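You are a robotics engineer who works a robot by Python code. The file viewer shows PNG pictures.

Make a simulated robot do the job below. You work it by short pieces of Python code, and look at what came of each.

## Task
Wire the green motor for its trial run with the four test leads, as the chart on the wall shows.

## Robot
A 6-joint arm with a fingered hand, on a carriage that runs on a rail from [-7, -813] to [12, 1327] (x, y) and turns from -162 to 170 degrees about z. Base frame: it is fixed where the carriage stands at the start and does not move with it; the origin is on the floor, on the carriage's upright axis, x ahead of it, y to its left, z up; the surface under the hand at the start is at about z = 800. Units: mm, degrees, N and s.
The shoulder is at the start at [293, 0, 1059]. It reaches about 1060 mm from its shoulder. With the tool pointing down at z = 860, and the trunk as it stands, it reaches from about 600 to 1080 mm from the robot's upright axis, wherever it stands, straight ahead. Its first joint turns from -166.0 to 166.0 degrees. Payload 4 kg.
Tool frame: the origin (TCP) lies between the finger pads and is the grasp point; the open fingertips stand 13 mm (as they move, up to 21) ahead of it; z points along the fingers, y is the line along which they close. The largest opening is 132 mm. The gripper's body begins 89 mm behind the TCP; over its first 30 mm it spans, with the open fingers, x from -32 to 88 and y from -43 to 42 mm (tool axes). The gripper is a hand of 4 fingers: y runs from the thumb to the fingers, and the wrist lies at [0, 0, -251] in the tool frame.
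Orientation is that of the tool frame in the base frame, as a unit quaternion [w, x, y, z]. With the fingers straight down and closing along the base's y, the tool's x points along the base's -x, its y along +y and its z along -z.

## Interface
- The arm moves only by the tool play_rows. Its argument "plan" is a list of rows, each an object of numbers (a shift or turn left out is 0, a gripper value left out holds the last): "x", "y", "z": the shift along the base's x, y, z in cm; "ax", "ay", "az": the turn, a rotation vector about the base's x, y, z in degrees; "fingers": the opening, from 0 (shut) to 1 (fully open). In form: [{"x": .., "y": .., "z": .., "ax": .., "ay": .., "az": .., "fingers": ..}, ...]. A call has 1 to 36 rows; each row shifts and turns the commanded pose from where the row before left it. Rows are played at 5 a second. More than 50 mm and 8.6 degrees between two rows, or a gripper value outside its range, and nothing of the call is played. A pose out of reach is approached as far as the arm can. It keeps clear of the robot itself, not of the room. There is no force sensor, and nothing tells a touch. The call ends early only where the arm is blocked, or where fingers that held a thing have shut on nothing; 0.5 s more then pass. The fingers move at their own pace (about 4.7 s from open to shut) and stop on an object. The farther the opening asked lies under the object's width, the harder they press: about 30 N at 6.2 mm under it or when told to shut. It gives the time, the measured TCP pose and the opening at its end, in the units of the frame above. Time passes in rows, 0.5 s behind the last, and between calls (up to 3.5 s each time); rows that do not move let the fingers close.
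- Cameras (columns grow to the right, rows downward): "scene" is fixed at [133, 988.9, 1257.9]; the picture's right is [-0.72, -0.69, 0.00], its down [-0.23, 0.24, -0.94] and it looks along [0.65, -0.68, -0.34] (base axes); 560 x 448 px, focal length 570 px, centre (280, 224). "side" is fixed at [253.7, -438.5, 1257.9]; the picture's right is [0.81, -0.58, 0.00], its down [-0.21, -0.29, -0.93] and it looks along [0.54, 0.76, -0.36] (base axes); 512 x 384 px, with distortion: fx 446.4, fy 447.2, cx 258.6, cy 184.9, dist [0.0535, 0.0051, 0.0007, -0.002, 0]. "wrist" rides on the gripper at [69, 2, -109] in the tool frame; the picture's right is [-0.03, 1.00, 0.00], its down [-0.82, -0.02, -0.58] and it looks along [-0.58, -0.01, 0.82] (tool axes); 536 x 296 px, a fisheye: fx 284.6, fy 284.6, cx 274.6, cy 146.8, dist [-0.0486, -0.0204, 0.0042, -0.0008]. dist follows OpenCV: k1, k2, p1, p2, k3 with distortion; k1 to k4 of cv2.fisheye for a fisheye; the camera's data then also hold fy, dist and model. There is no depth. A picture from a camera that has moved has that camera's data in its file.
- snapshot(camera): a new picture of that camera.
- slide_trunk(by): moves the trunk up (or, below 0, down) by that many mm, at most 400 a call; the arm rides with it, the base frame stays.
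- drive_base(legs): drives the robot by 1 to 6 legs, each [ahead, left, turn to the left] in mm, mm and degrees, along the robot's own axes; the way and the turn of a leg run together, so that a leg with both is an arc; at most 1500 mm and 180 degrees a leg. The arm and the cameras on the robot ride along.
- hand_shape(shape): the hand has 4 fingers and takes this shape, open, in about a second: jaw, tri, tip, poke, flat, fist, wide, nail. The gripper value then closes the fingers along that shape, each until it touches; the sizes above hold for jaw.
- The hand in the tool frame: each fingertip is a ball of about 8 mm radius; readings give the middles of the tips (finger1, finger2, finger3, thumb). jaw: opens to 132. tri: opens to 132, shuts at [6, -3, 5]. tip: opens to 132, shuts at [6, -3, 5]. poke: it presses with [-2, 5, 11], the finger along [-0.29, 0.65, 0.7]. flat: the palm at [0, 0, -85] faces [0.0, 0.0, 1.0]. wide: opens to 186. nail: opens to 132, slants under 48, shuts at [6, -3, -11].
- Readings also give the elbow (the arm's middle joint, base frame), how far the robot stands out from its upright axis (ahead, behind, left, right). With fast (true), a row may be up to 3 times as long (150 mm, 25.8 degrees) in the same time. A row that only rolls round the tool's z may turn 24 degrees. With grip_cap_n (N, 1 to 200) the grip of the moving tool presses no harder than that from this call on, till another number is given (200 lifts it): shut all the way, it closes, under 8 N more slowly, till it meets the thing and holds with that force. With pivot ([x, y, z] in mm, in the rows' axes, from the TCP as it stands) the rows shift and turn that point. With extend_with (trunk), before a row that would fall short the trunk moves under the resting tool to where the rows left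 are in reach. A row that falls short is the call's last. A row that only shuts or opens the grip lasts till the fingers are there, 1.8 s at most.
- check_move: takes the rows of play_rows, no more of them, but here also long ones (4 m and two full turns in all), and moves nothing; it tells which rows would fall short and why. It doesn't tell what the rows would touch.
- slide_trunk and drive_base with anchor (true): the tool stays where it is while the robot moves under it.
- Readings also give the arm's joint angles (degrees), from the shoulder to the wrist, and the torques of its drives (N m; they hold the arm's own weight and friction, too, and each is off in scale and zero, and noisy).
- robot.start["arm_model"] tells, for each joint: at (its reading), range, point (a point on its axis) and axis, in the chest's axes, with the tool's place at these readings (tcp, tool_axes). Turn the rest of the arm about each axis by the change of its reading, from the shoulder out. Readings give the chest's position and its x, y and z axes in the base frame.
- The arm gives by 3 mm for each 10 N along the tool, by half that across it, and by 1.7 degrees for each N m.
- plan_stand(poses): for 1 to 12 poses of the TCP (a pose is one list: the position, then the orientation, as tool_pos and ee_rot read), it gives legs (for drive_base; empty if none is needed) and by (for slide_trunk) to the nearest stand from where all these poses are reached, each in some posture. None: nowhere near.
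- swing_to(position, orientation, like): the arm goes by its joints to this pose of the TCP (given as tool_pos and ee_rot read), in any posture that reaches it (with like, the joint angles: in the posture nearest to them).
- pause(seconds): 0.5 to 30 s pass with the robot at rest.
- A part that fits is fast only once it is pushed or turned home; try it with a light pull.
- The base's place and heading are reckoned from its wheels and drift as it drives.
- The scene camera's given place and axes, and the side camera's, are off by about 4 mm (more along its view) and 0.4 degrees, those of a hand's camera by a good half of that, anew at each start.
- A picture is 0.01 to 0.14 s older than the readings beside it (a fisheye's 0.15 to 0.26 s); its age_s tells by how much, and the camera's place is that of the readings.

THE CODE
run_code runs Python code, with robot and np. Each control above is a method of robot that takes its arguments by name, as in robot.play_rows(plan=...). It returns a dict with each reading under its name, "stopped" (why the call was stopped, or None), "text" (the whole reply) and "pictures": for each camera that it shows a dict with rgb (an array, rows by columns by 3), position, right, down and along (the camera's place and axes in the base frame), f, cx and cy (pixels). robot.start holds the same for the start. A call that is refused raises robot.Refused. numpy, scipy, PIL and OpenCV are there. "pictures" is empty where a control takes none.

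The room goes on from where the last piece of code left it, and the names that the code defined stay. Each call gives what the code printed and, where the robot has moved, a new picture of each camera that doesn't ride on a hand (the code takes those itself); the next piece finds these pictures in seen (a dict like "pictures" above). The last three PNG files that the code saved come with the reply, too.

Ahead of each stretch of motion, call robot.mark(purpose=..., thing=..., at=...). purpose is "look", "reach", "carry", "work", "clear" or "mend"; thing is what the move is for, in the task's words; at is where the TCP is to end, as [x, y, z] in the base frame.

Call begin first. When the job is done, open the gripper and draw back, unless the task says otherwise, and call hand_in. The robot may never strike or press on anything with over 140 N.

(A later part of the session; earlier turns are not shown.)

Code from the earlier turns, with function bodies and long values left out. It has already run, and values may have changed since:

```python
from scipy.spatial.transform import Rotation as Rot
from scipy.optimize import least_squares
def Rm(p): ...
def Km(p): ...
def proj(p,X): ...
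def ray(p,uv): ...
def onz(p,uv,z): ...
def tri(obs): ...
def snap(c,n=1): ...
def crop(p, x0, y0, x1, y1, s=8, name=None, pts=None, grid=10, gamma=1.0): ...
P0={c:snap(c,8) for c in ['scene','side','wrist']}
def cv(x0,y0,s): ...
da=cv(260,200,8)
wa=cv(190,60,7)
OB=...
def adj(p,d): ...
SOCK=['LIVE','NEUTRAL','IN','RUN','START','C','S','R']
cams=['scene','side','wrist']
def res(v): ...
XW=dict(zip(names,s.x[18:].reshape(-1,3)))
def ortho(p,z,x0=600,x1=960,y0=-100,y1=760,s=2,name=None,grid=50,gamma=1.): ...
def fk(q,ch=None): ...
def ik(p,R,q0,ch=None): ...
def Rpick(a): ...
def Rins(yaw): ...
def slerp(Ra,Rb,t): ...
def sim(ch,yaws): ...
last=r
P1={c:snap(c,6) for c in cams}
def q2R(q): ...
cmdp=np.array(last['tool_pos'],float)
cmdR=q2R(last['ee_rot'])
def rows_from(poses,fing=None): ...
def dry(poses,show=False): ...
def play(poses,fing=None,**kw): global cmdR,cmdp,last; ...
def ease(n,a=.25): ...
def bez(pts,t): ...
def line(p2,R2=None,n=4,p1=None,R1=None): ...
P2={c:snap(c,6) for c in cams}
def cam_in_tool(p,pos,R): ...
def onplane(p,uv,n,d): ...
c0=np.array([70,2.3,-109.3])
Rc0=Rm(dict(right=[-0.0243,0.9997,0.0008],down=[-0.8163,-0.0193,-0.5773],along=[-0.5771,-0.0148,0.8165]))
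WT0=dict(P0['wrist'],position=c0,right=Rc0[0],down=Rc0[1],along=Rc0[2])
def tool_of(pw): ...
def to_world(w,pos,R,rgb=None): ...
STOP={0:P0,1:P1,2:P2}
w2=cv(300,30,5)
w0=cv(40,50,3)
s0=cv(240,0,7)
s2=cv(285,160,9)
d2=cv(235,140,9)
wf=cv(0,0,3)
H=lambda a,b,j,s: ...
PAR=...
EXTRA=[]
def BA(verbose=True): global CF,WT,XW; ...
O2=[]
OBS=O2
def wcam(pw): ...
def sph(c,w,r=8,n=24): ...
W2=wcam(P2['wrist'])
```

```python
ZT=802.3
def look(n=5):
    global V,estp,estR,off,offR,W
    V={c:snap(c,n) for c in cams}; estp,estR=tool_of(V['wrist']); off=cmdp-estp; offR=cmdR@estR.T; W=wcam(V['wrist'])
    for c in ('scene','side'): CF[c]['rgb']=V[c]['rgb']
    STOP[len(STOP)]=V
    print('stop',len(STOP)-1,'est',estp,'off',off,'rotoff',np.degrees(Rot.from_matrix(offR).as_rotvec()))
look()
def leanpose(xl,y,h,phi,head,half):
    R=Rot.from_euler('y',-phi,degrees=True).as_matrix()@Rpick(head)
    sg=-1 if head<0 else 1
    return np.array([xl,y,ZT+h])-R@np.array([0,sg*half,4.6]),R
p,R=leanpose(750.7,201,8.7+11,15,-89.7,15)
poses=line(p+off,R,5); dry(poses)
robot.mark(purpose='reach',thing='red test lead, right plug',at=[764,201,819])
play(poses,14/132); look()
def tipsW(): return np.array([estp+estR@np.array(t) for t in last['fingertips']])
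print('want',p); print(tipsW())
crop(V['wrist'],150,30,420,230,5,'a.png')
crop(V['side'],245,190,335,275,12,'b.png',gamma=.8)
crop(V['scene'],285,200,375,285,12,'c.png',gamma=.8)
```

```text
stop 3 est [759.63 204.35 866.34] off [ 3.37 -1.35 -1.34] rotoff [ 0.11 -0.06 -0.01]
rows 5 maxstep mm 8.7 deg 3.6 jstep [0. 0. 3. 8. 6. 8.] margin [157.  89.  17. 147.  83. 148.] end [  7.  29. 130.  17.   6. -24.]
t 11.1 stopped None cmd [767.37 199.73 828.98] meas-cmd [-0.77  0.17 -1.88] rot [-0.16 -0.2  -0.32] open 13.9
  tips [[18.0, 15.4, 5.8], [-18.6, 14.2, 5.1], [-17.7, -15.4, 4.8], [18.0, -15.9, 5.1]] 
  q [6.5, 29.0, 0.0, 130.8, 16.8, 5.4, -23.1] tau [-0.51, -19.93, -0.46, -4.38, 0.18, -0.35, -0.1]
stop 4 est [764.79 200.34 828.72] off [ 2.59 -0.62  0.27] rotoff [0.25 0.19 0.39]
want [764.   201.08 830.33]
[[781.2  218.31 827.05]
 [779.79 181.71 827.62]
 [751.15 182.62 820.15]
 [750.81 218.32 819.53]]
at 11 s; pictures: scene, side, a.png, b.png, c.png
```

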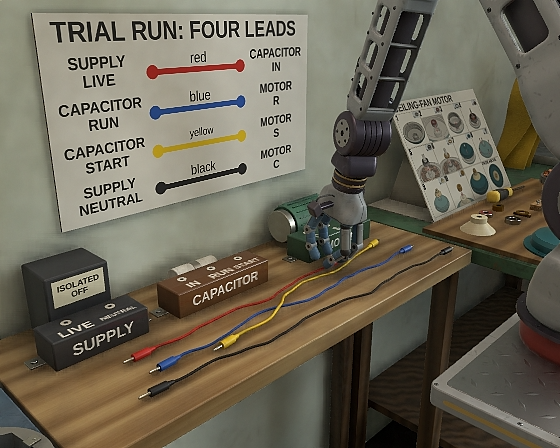

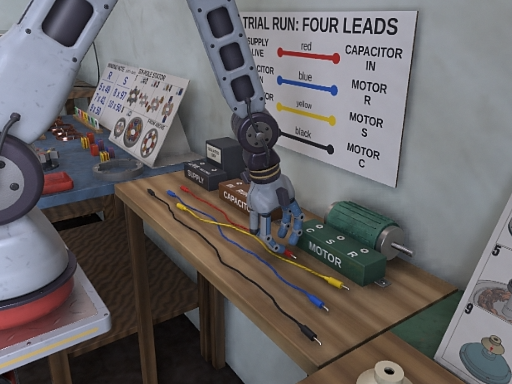

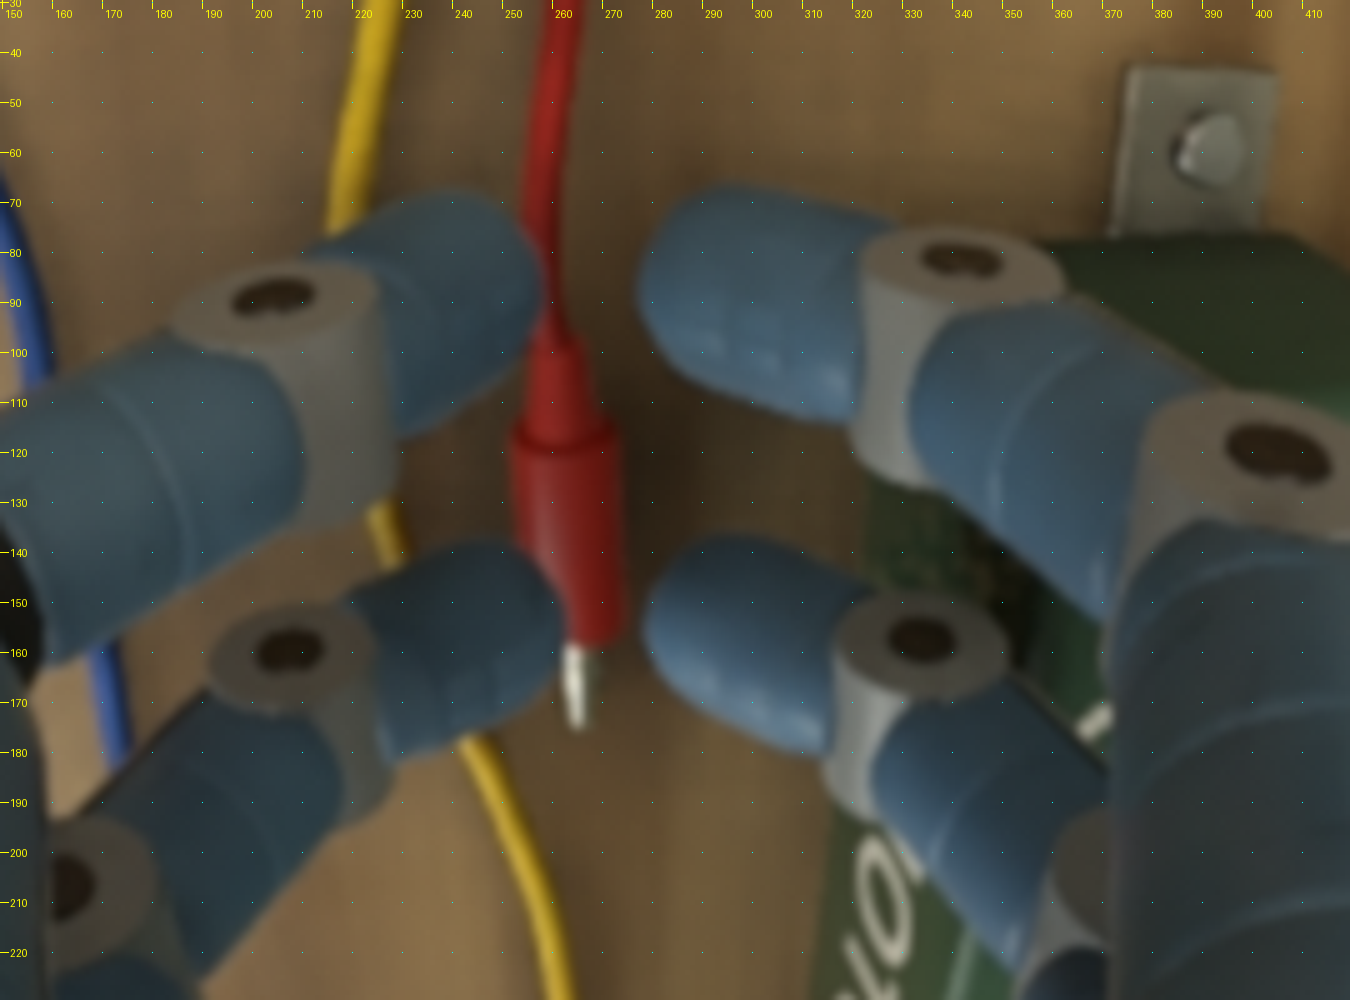

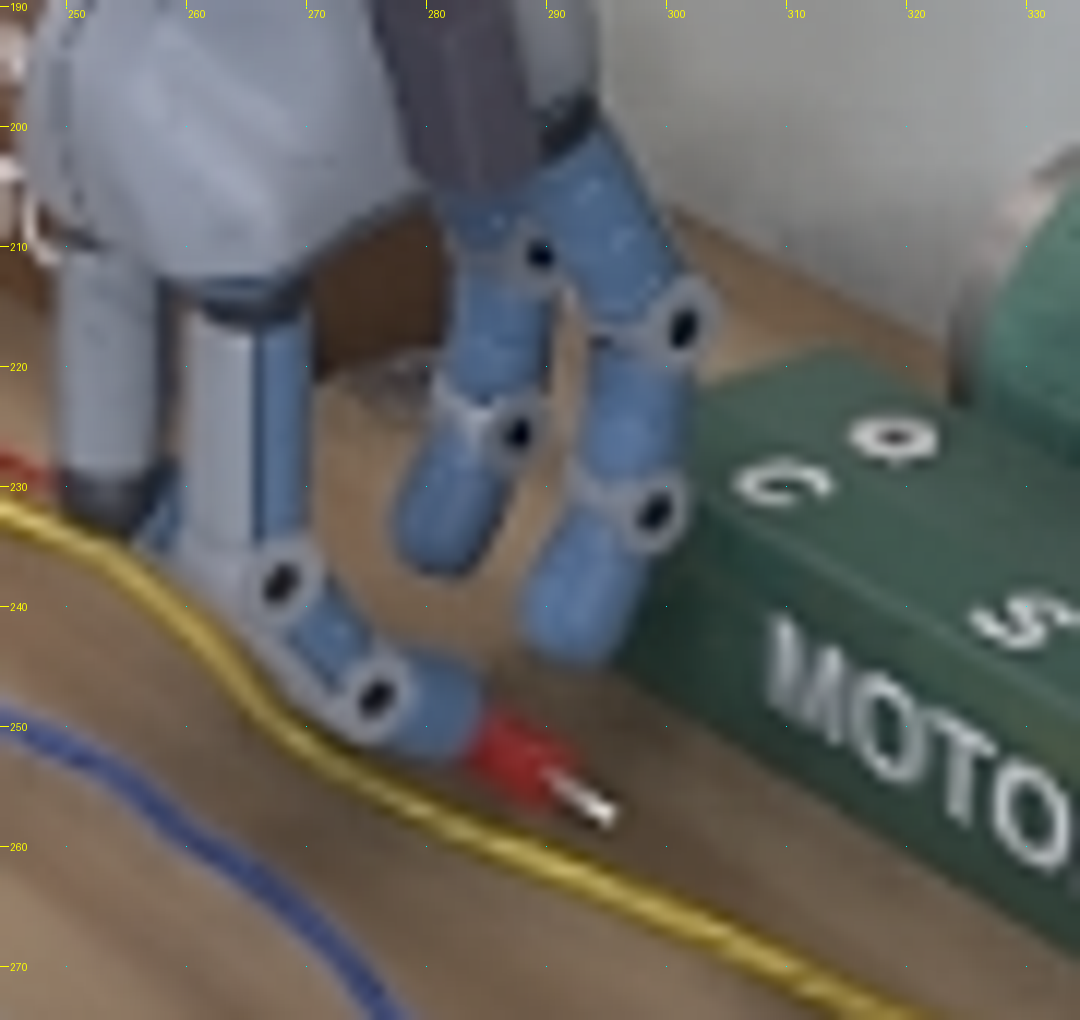

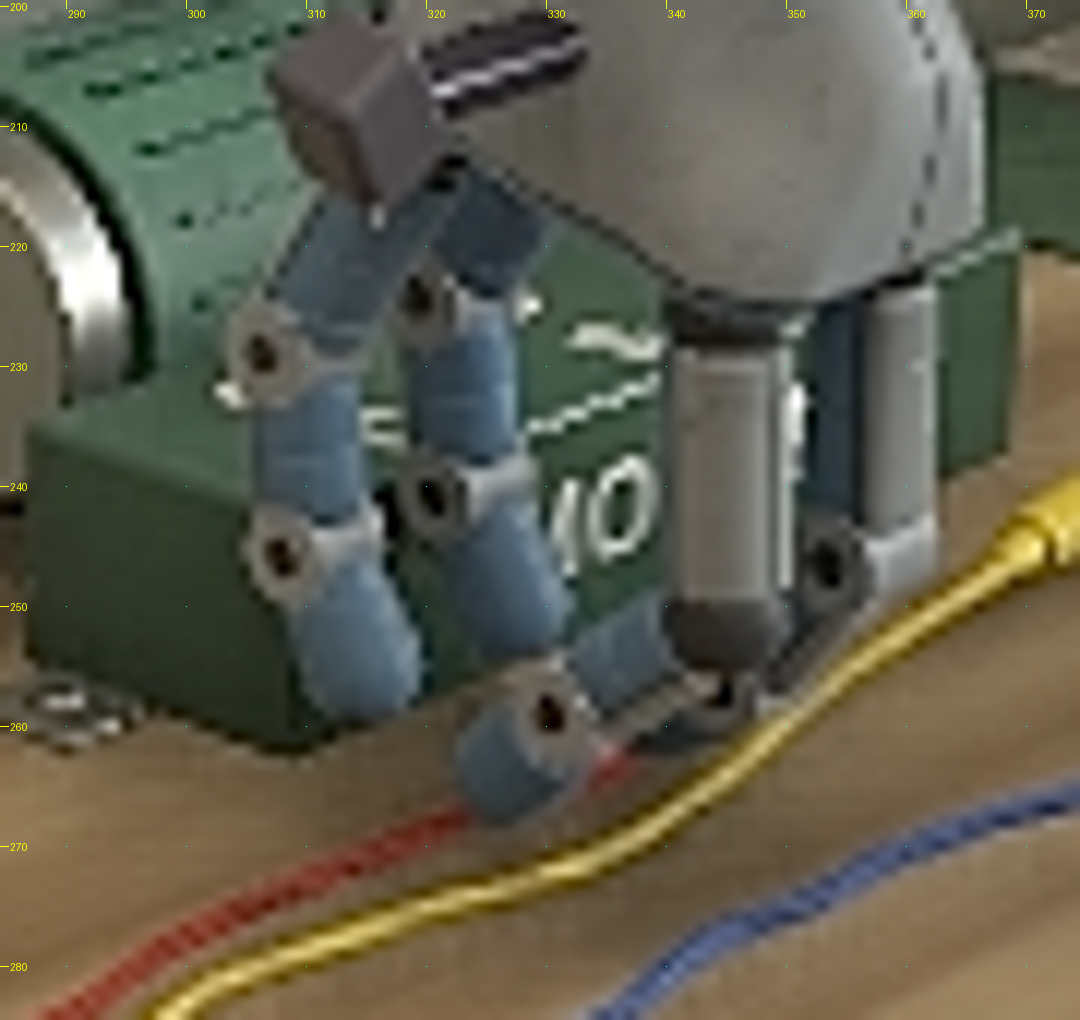

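```python
print(last['text'])
r=robot.check_move(plan=[dict(x=0)]);print(r['text'])
r=robot.snapshot(camera='wrist');print(r.keys())
crop(r['pictures']['wrist'],190,50,360,200,8,'a.png',pts=proj(WT,sum([sph([18*a,15*b,4.8],WT) for a in (1,-1) for b in (1,-1)],[])))
crop(r['pictures']['wrist'],190,50,360,200,8,'b.png',pts=proj(WT,sum([sph([18*a,12*b,4.8],WT) for a in (1,-1) for b in (1,-1)],[])))
print([m for m in dir(robot) if not m.startswith('_')])
```

```text
clock: 11.1
tool_pos: [766.6, 199.9, 827.1]
ee_rot: [0.095, 0.701, 0.701, 0.092]
opening: 13.9
shape: jaw
fingertips: [[18.0, 15.4, 5.8], [-18.6, 14.2, 5.1], [-17.7, -15.4, 4.8], [18.0, -15.9, 5.1]]
joint angles: [6.5, 29.0, 0.0, 130.8, 16.8, 5.4, -23.1]
joint torques: [-0.51, -19.93, -0.46, -4.38, 0.18, -0.35, -0.1]
elbow: [534.4, 218.1, 1408.9]
joints allow a turn about the tool's z of: [200.0, -150.0]
trunk travel left (down, up): [-374.0, 254.0]
robot x, y, heading: [4.6, 246.1, -0.0]
stands out: [809.0, 300.0, 1310.0, 1292.0]
chest position: [294.5, 248.0, 1058.9]
chest axes: [[1.0, -0.0024, 0.0], [0.0024, 1.0, 0.0], [0.0, 0.0, 1.0]]
every row is in reach
fingertips at the last pose, as now bent (base frame): [[781.0, 218.0, 828.0], [781.0, 182.0, 828.0], [753.0, 182.0, 820.0], [752.0, 218.0, 820.0]]
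dict_keys(['stopped', 'text', 'taken', 'pictures'])
['Refused', 'start']
at 11 s; pictures: scene, side, a.png, b.png
```

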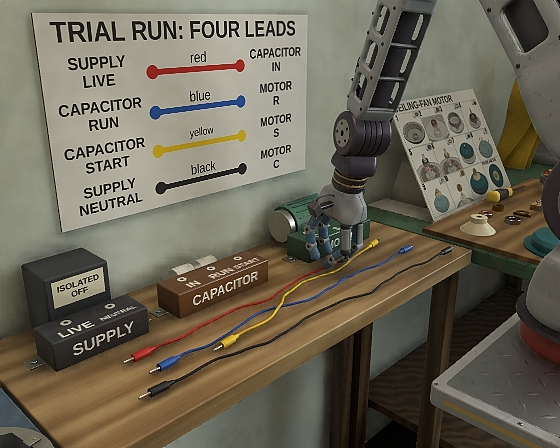

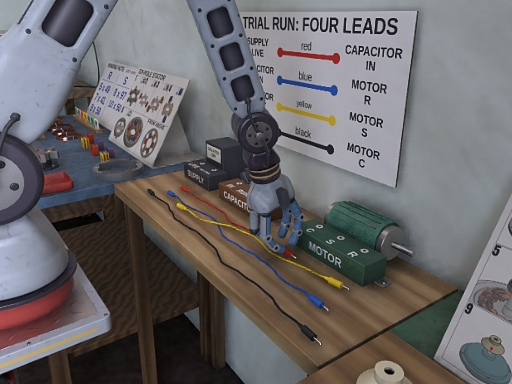

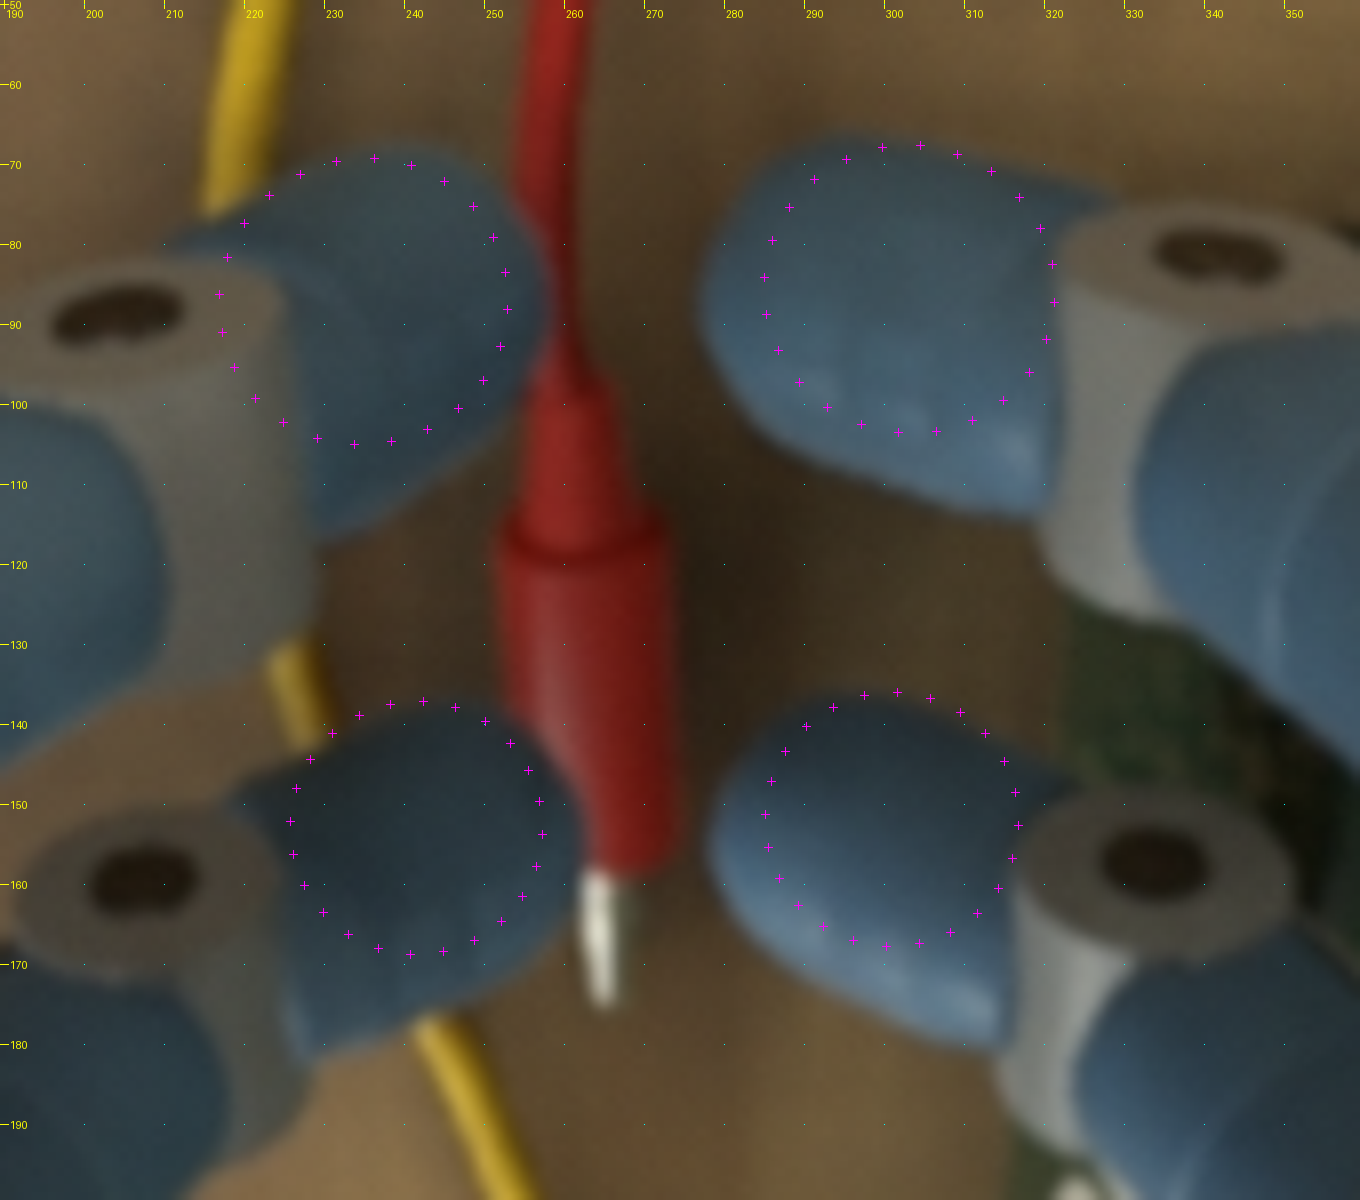

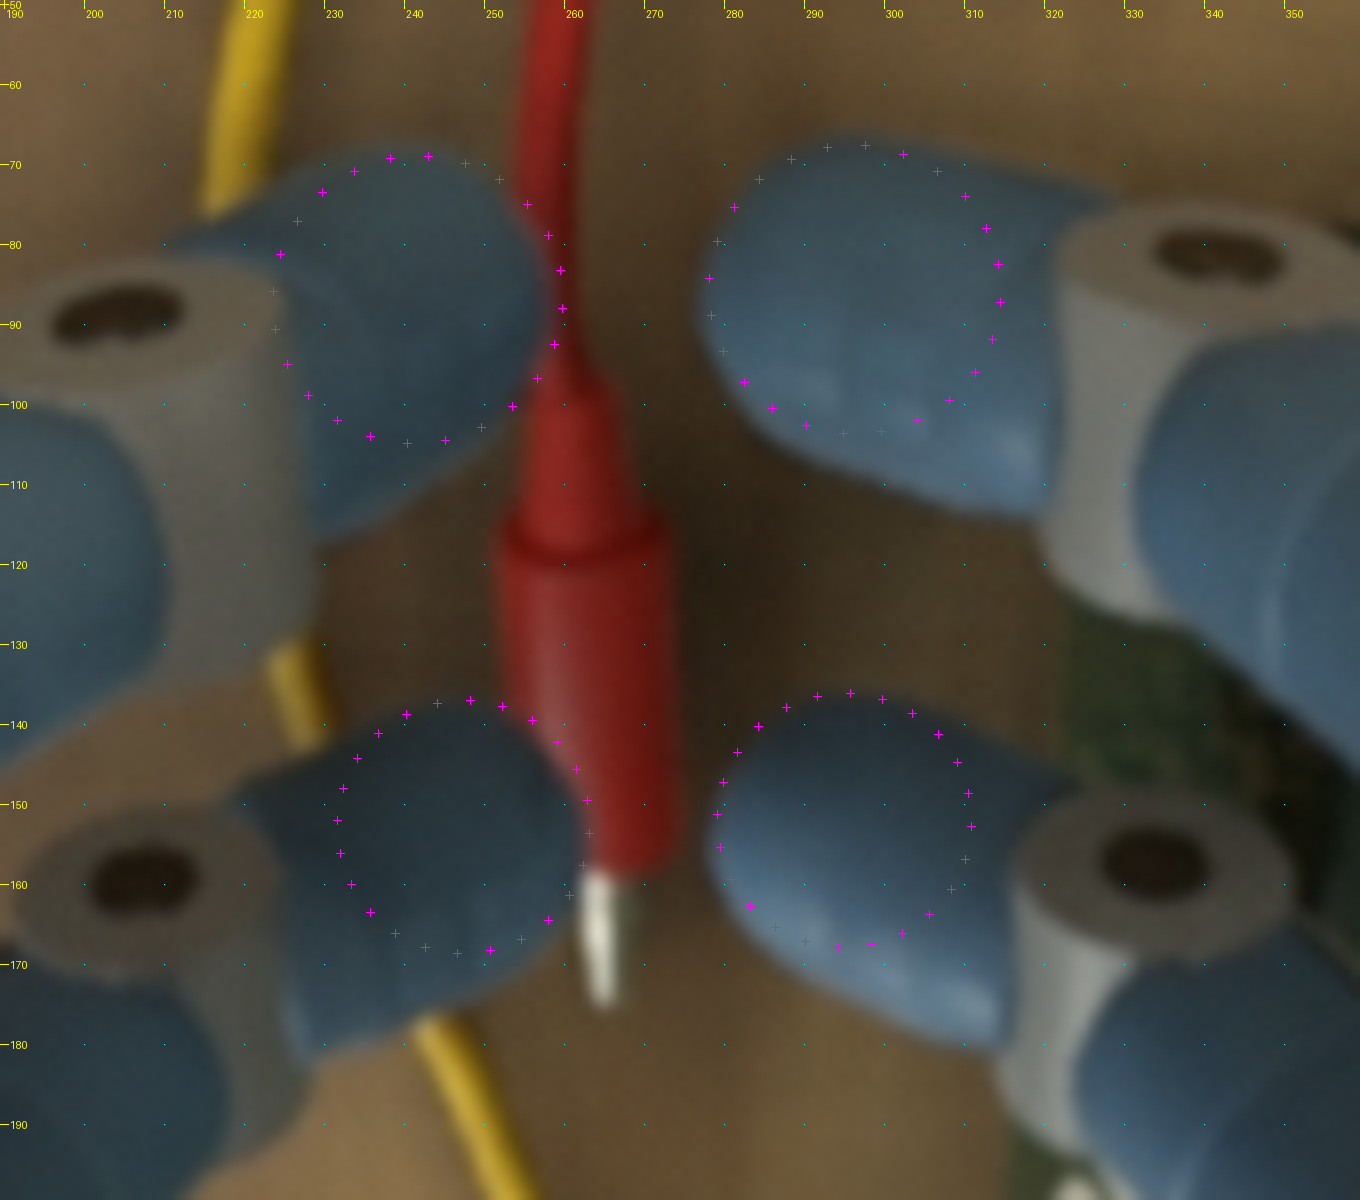

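```python
s4=cv(285,200,12); d4=cv(245,190,12); w4=cv(150,30,5)
for c,f,x,L in [('scene',s4,26.2,[(282,556),(261,352),(549,713)]),('scene',s4,-9.8,[(433,499),(418,297),(829,565)]),('side',d4,-26.2,[(655,512),(684,326),(377,697),(282,583)]),('side',d4,9.8,[(517,434),(540,256)])]:
    ct=cam_in_tool(CF[c],estp,estR); print(c,[onplane(ct,f(*XY),[1,0,0],x) for XY in L])
print([onplane(WT,w4(*XY),[1,0,0],x) for XY,x in [((962,260),26.2),((1279,453),26.9),((273,297),26.2),((922,641),-9.8),((290,650),-9.8)]])
print([ (c,V[c]['age_s']) for c in cams], r['pictures']['wrist']['age_s'])
print(onz(W,w4(578,728),808.2),onz(W,w4(565,452),814.2),onz(W,w4(1129,66),803),onz(W,w4(1279,74),803),XW['mt1'],XW['mt2'])
```

```text
scene [array([ 26.2 ,  29.8 , -11.77]), array([ 26.2 ,  43.35, -42.39]), array([ 26.2 , -25.73, -16.08])]
scene [array([ -9.8 ,  28.97, -11.42]), array([ -9.8 ,  41.8 , -42.84]), array([ -9.8 , -44.39, -42.85])]
side [array([-26.2 ,  30.73,  -9.9 ]), array([-26.2 ,  44.37, -40.33]), array([-26.2 , -30.34,  -9.89]), array([-26.2 , -42.09, -40.85])]
side [array([  9.8 ,  30.22, -10.58]), array([  9.8 ,  42.94, -40.85])]
[array([ 26.2 ,  28.55, -10.07]), array([ 26.9 ,  42.46, -40.95]), array([ 26.2 , -23.64, -14.67]), array([ -9.8 ,  28.35, -11.13]), array([ -9.8 , -28.44, -10.92])]
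[('scene', 0.043), ('side', 0.047), ('wrist', 0.242)] 0.242
[765.52 153.86 808.2 ] [764.49 195.95 814.2 ] [834.14 230.14 803.  ] [857.78 229.6  803.  ] [833.68 230.1  801.59] [857.2  230.29 802.36]
at 11 s; pictures: none, as the robot has not moved
```

```python
last=robot.pause(seconds=0.5); print(last['text']); look()
crop(V['wrist'],190,50,360,200,8,'a.png',pts=proj(WT,sum([sph([18*a,15*b,4.8],WT) for a in (1,-1) for b in (1,-1)],[])))
```

```text
clock: 11.6
tool_pos: [766.8, 200.0, 827.3]
ee_rot: [0.095, 0.701, 0.701, 0.092]
opening: 13.9
shape: jaw
fingertips: [[18.0, 15.4, 5.8], [-18.6, 14.2, 5.1], [-17.7, -15.4, 4.8], [18.0, -15.9, 5.1]]
joint angles: [6.5, 29.0, 0.0, 130.8, 16.7, 5.4, -23.1]
joint torques: [0.05, -19.54, -0.12, -4.89, -0.02, -0.22, 0.01]
elbow: [533.2, 218.5, 1410.0]
trunk travel left (down, up): [-374.0, 254.0]
robot x, y, heading: [4.6, 246.1, -0.0]
stands out: [809.0, 300.0, 1310.0, 1292.0]
chest position: [294.6, 248.0, 1058.9]
chest axes: [[1.0, -0.0024, 0.0], [0.0024, 1.0, 0.0], [0.0, 0.0, 1.0]]
stop 5 est [764.92 200.46 828.91] off [ 2.45 -0.74  0.07] rotoff [0.25 0.18 0.35]
at 12 s; pictures: scene, side, a.png
```

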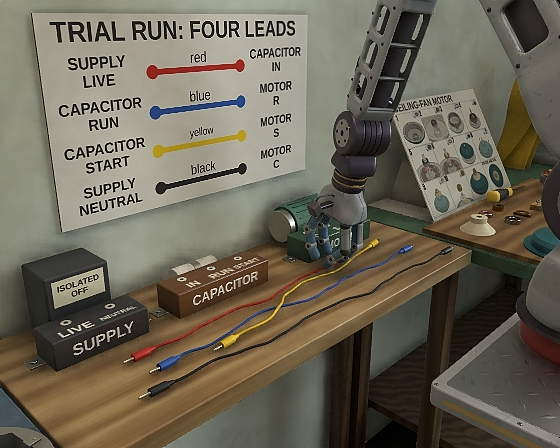

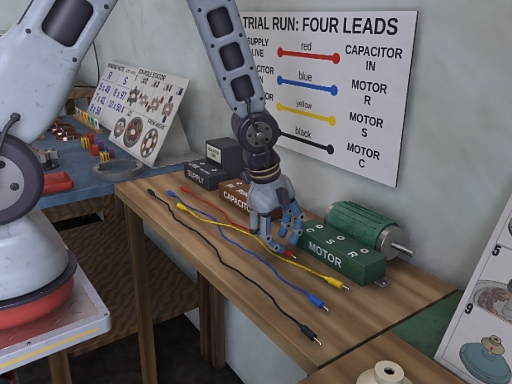

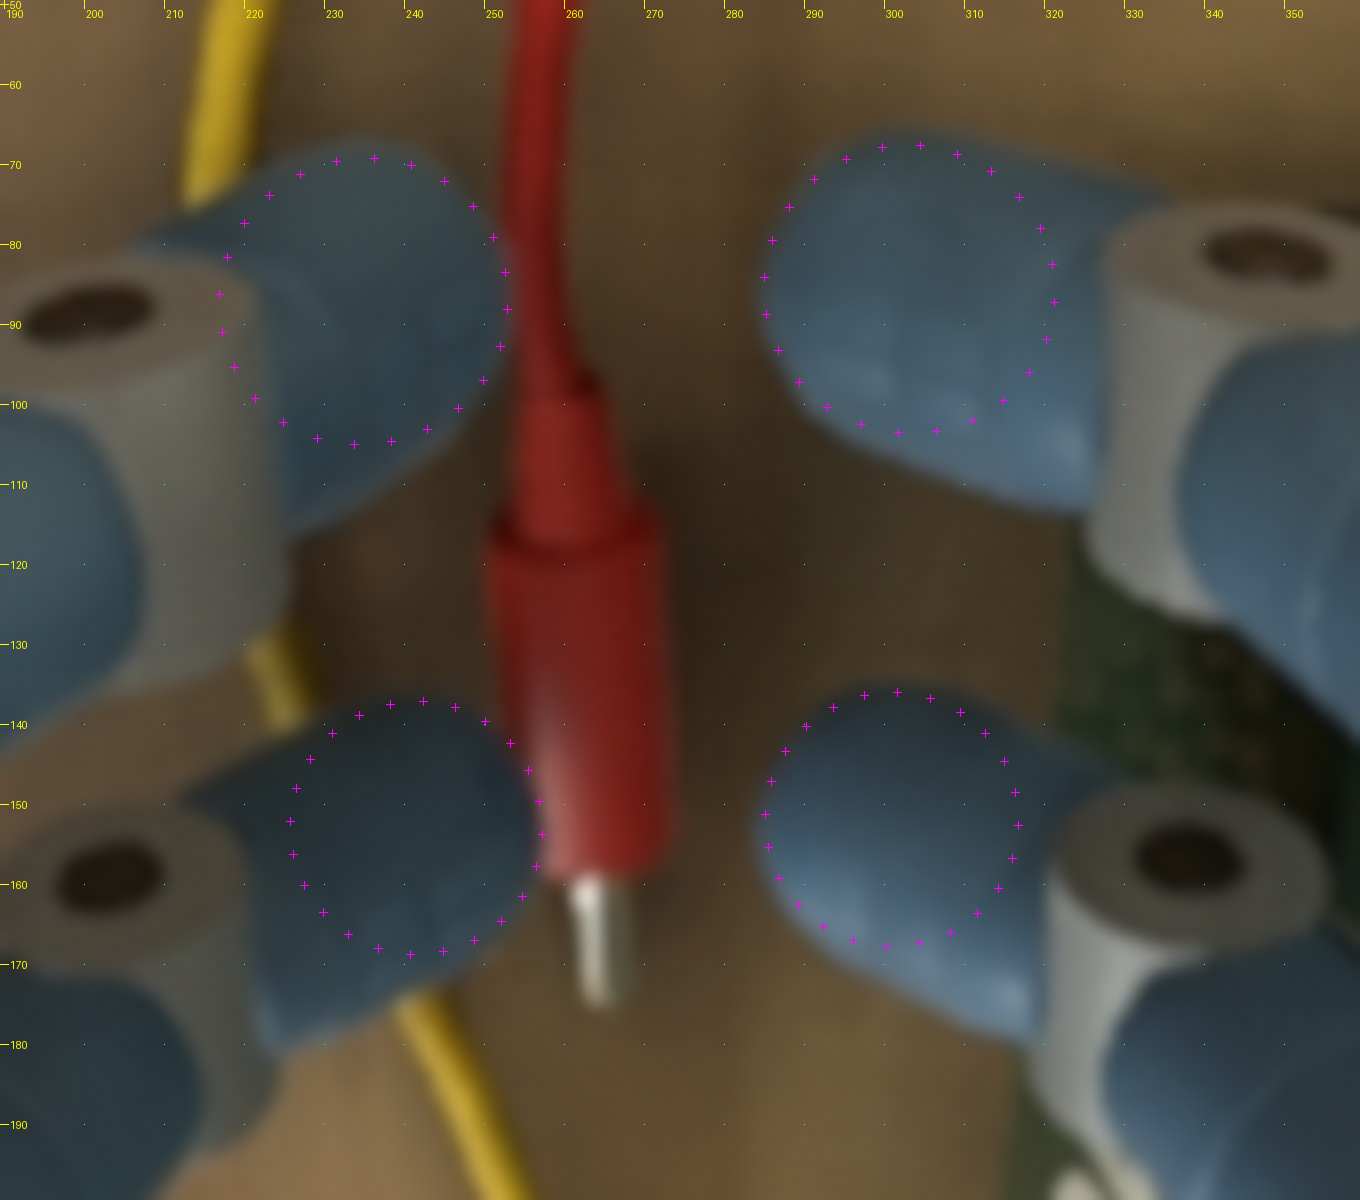

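```python
ortho(W,808.2,735,795,140,240,12,'a.png',10,gamma=.7); ortho(W2,808.2,735,795,140,240,12,'b.png',10,gamma=.7)
crop(V['wrist'],340,25,440,110,10,'c.png',pts=proj(W,[XW['mt1'],XW['mt2'],XW['motBLb']]),gamma=.7)
print(tipsW())
```

```text
[[781.32 218.44 827.24]
 [779.94 181.84 827.82]
 [751.29 182.73 820.35]
 [750.93 218.43 819.73]]
at 12 s; pictures: a.png, b.png, c.png
```

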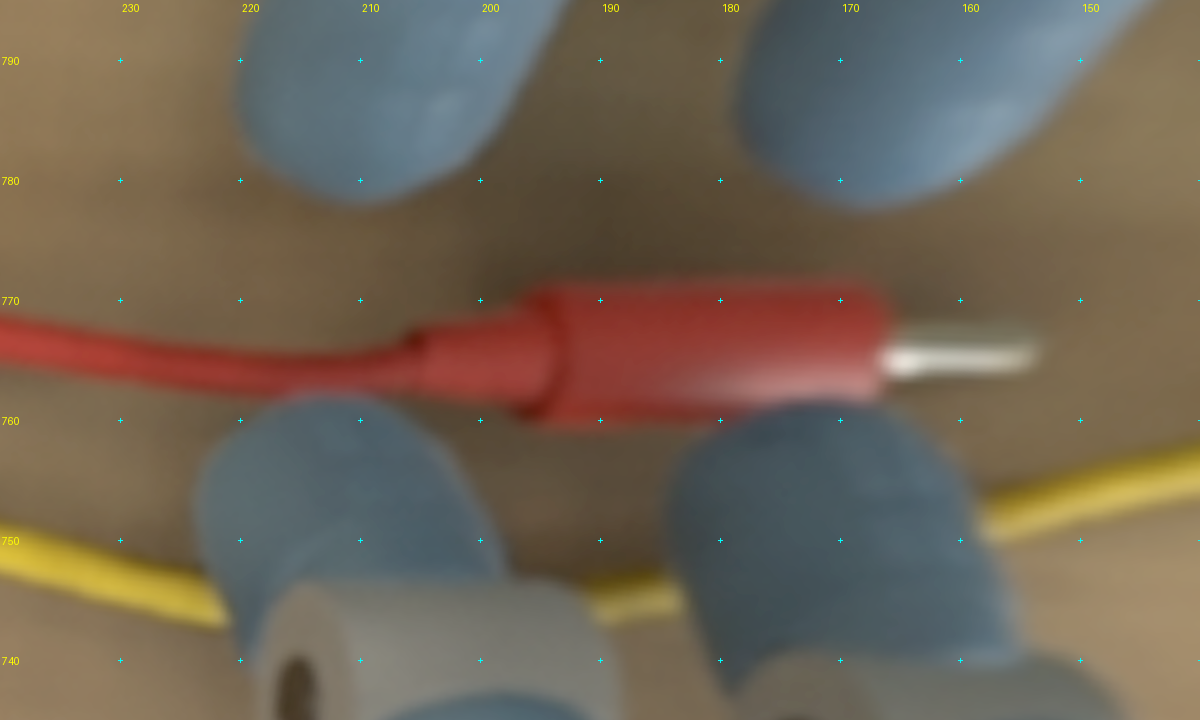

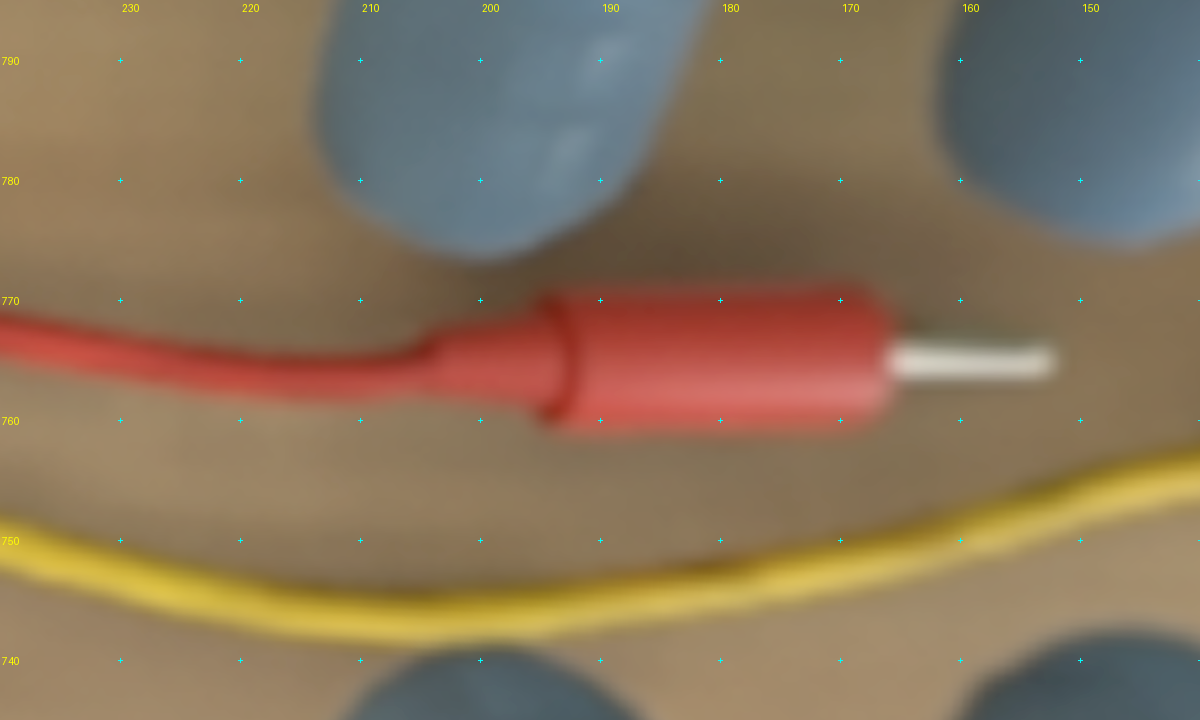

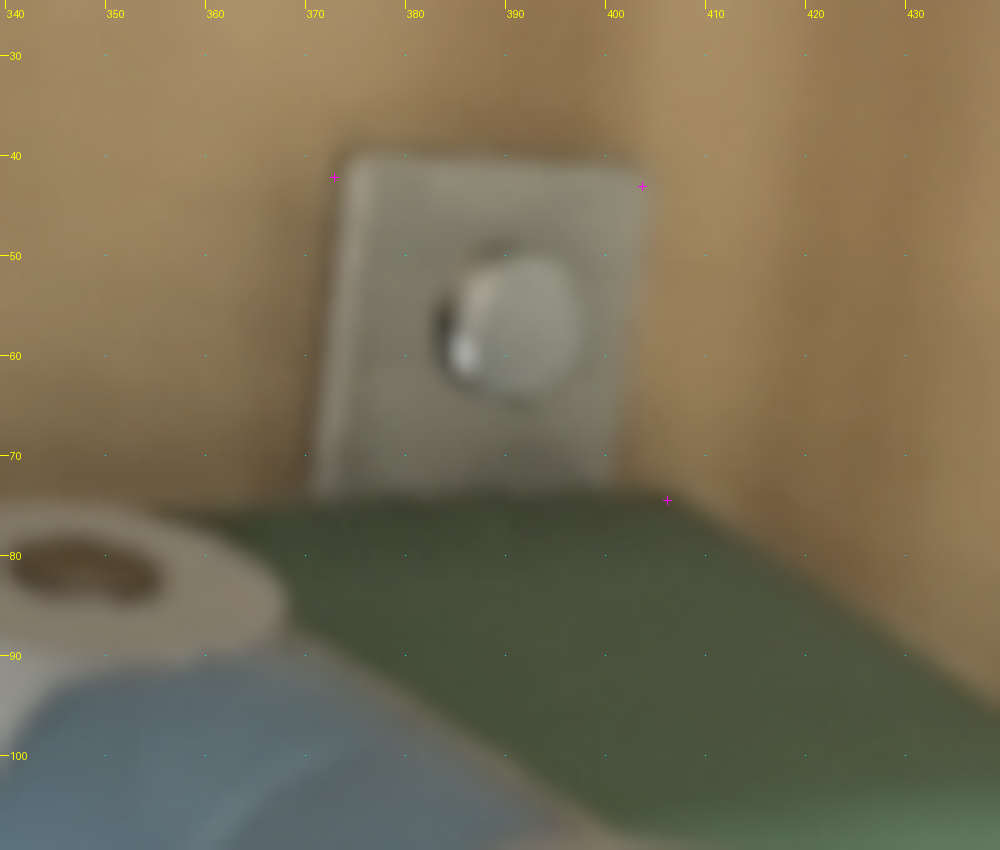

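```python
def boxgap(xl,h,phi,half,xb):
    c,s=np.cos(np.radians(phi)),np.sin(np.radians(phi)); M=np.array([[c,-s],[s,c]])
    b=np.array([xl,h])+M@[2*half,0]; d=b+M@[15.8,15.2]; m=b+M@[28.8-(half-15)*.45,46.2]
    P=[(d+(m-d)*t,8.3+.7*t) for t in np.linspace(0,1,20)]
    return b,min(np.hypot(max(xb-p[0],0),max(p[1]-42.5,0))-r for p,r in P)
seq=[(750.5,13.5,15),(749.3,10.3,14.5),(747,9.2,12),(744.5,9,9),(742,9,6),(739.7,9,3),(738.2,9,1),(737.7,8.9,0)]
for s_ in seq: print(boxgap(*s_,15,803.5))
poses=[]
for xl,h,phi in seq:
    p,R=leanpose(xl,201.5,h,phi,-89.7,15); poses.append((p+off,R))
poses+=[poses[-1]]*2
dry(poses)
robot.mark(purpose='reach',thing='red test lead, right plug',at=[753,201,816])
play(poses); look(); print(tipsW())
def show(c=None,w=45,g=.8):
    c=estp if c is None else c
    crop(V['wrist'],170,40,370,230,6,'a.png',gamma=g)
    for k,n in (('side','b.png'),('scene','c.png')):
        u,v=proj(CF[k],c)[0].astype(int); crop(V[k],u-w,v-w,u+w,v+w*2//3,int(520/w),n,gamma=g)
show()
```

```text
(array([779.48,  21.26]), np.float64(3.888101937381691))
(array([778.34,  17.81]), np.float64(4.209664580443514))
(array([776.34,  15.44]), np.float64(4.408794795869266))
(array([774.13,  13.69]), np.float64(4.401591296567991))
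(array([771.84,  12.14]), np.float64(4.214194500581611))
(array([769.66,  10.57]), np.float64(3.6262258819721573))
(array([768.2 ,   9.52]), np.float64(3.1137824464946835))
(array([767.7,   8.9]), np.float64(2.512521835558392))
rows 10 maxstep mm 5.0 deg 3.0 jstep [0. 1. 2. 9. 4. 9.] margin [157.  85.  16. 145.  90. 146.] end [  6.  33. 121.  -0.  25.  -6.]
t 13.9 stopped None cmd [755.15 200.84 815.87] meas-cmd [-0.75  1.76  1.23] rot [-0.16 -0.16  0.1 ] open 13.9
  tips [[18.0, 15.4, 5.8], [-18.6, 14.2, 5.1], [-17.7, -15.4, 4.8], [18.0, -15.9, 5.1]] 
  q [5.5, 33.1, 0.0, 121.9, -0.2, 24.8, -5.7] tau [0.53, -20.13, -0.92, -3.77, 0.27, 0.2, -0.07]
stop 6 est [752.83 201.68 816.66] off [ 2.32 -0.84 -0.78] rotoff [0.21 0.24 0.08]
[[768.19 219.72 810.85]
 [767.12 183.12 811.69]
 [737.52 183.91 811.86]
 [736.89 219.6  811.42]]
at 14 s; pictures: scene, side, a.png, b.png, c.png
```

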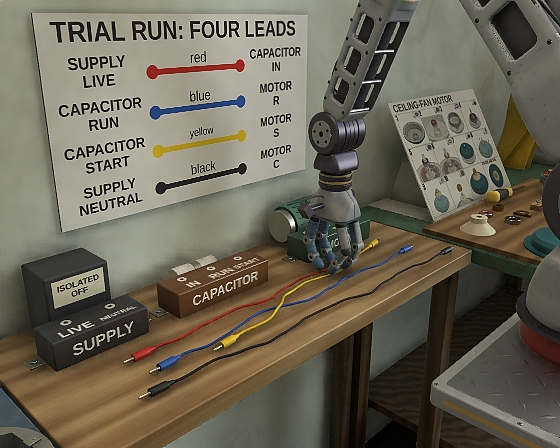

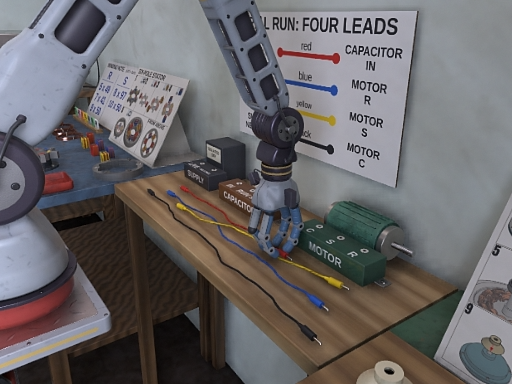

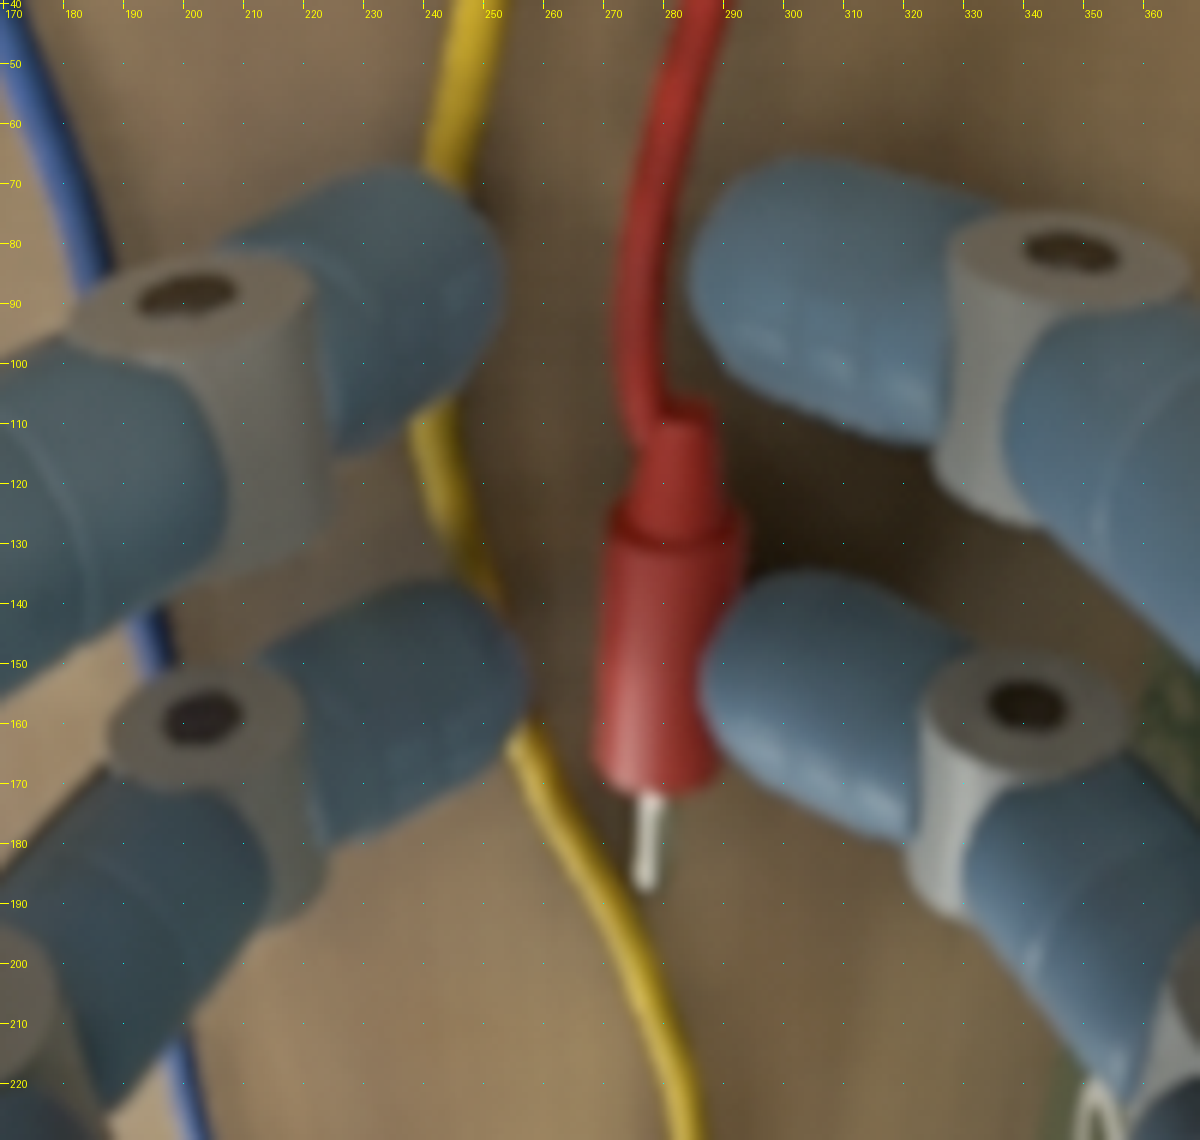

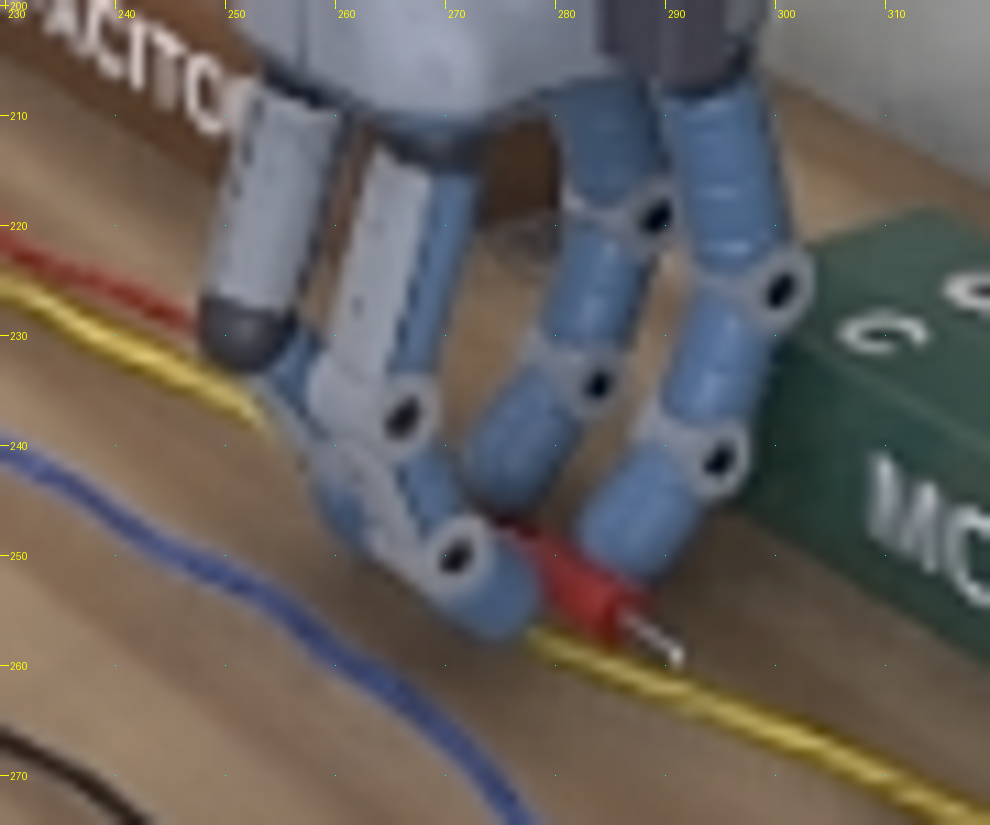

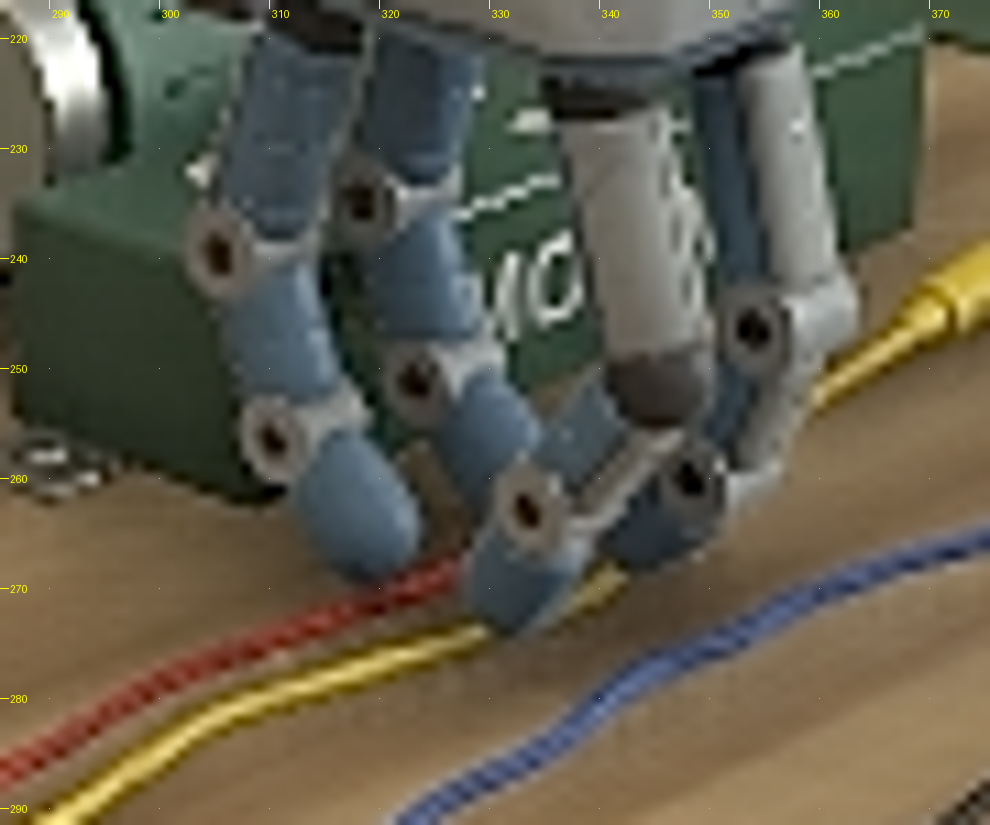

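```python
W5=wcam(STOP[5]['wrist'])
ortho(W,808.2,725,785,140,240,12,'a.png',10,gamma=.7); ortho(W,804,715,785,140,240,12,'b.png',10,gamma=.7)
crop(V['wrist'],0,0,536,296,3,'c.png',grid=20,pts=proj(W,[XW['mt1'],XW['mt2'],XW['motBLb'],XW['letS']]))
w6=cv(170,40,6)
u,v=proj(CF['side'],estp)[0].astype(int); d6=cv(u-45,v-45,11)
print(tri([(W,np.array(w6(651,889))),(CF['side'],np.array(d6(682,660)))]))
```

```text
(array([756.07, 153.4 , 805.81]), [array([-0.1, -0.1]), array([ 0., -0.])])
at 14 s; pictures: a.png, b.png, c.png
```

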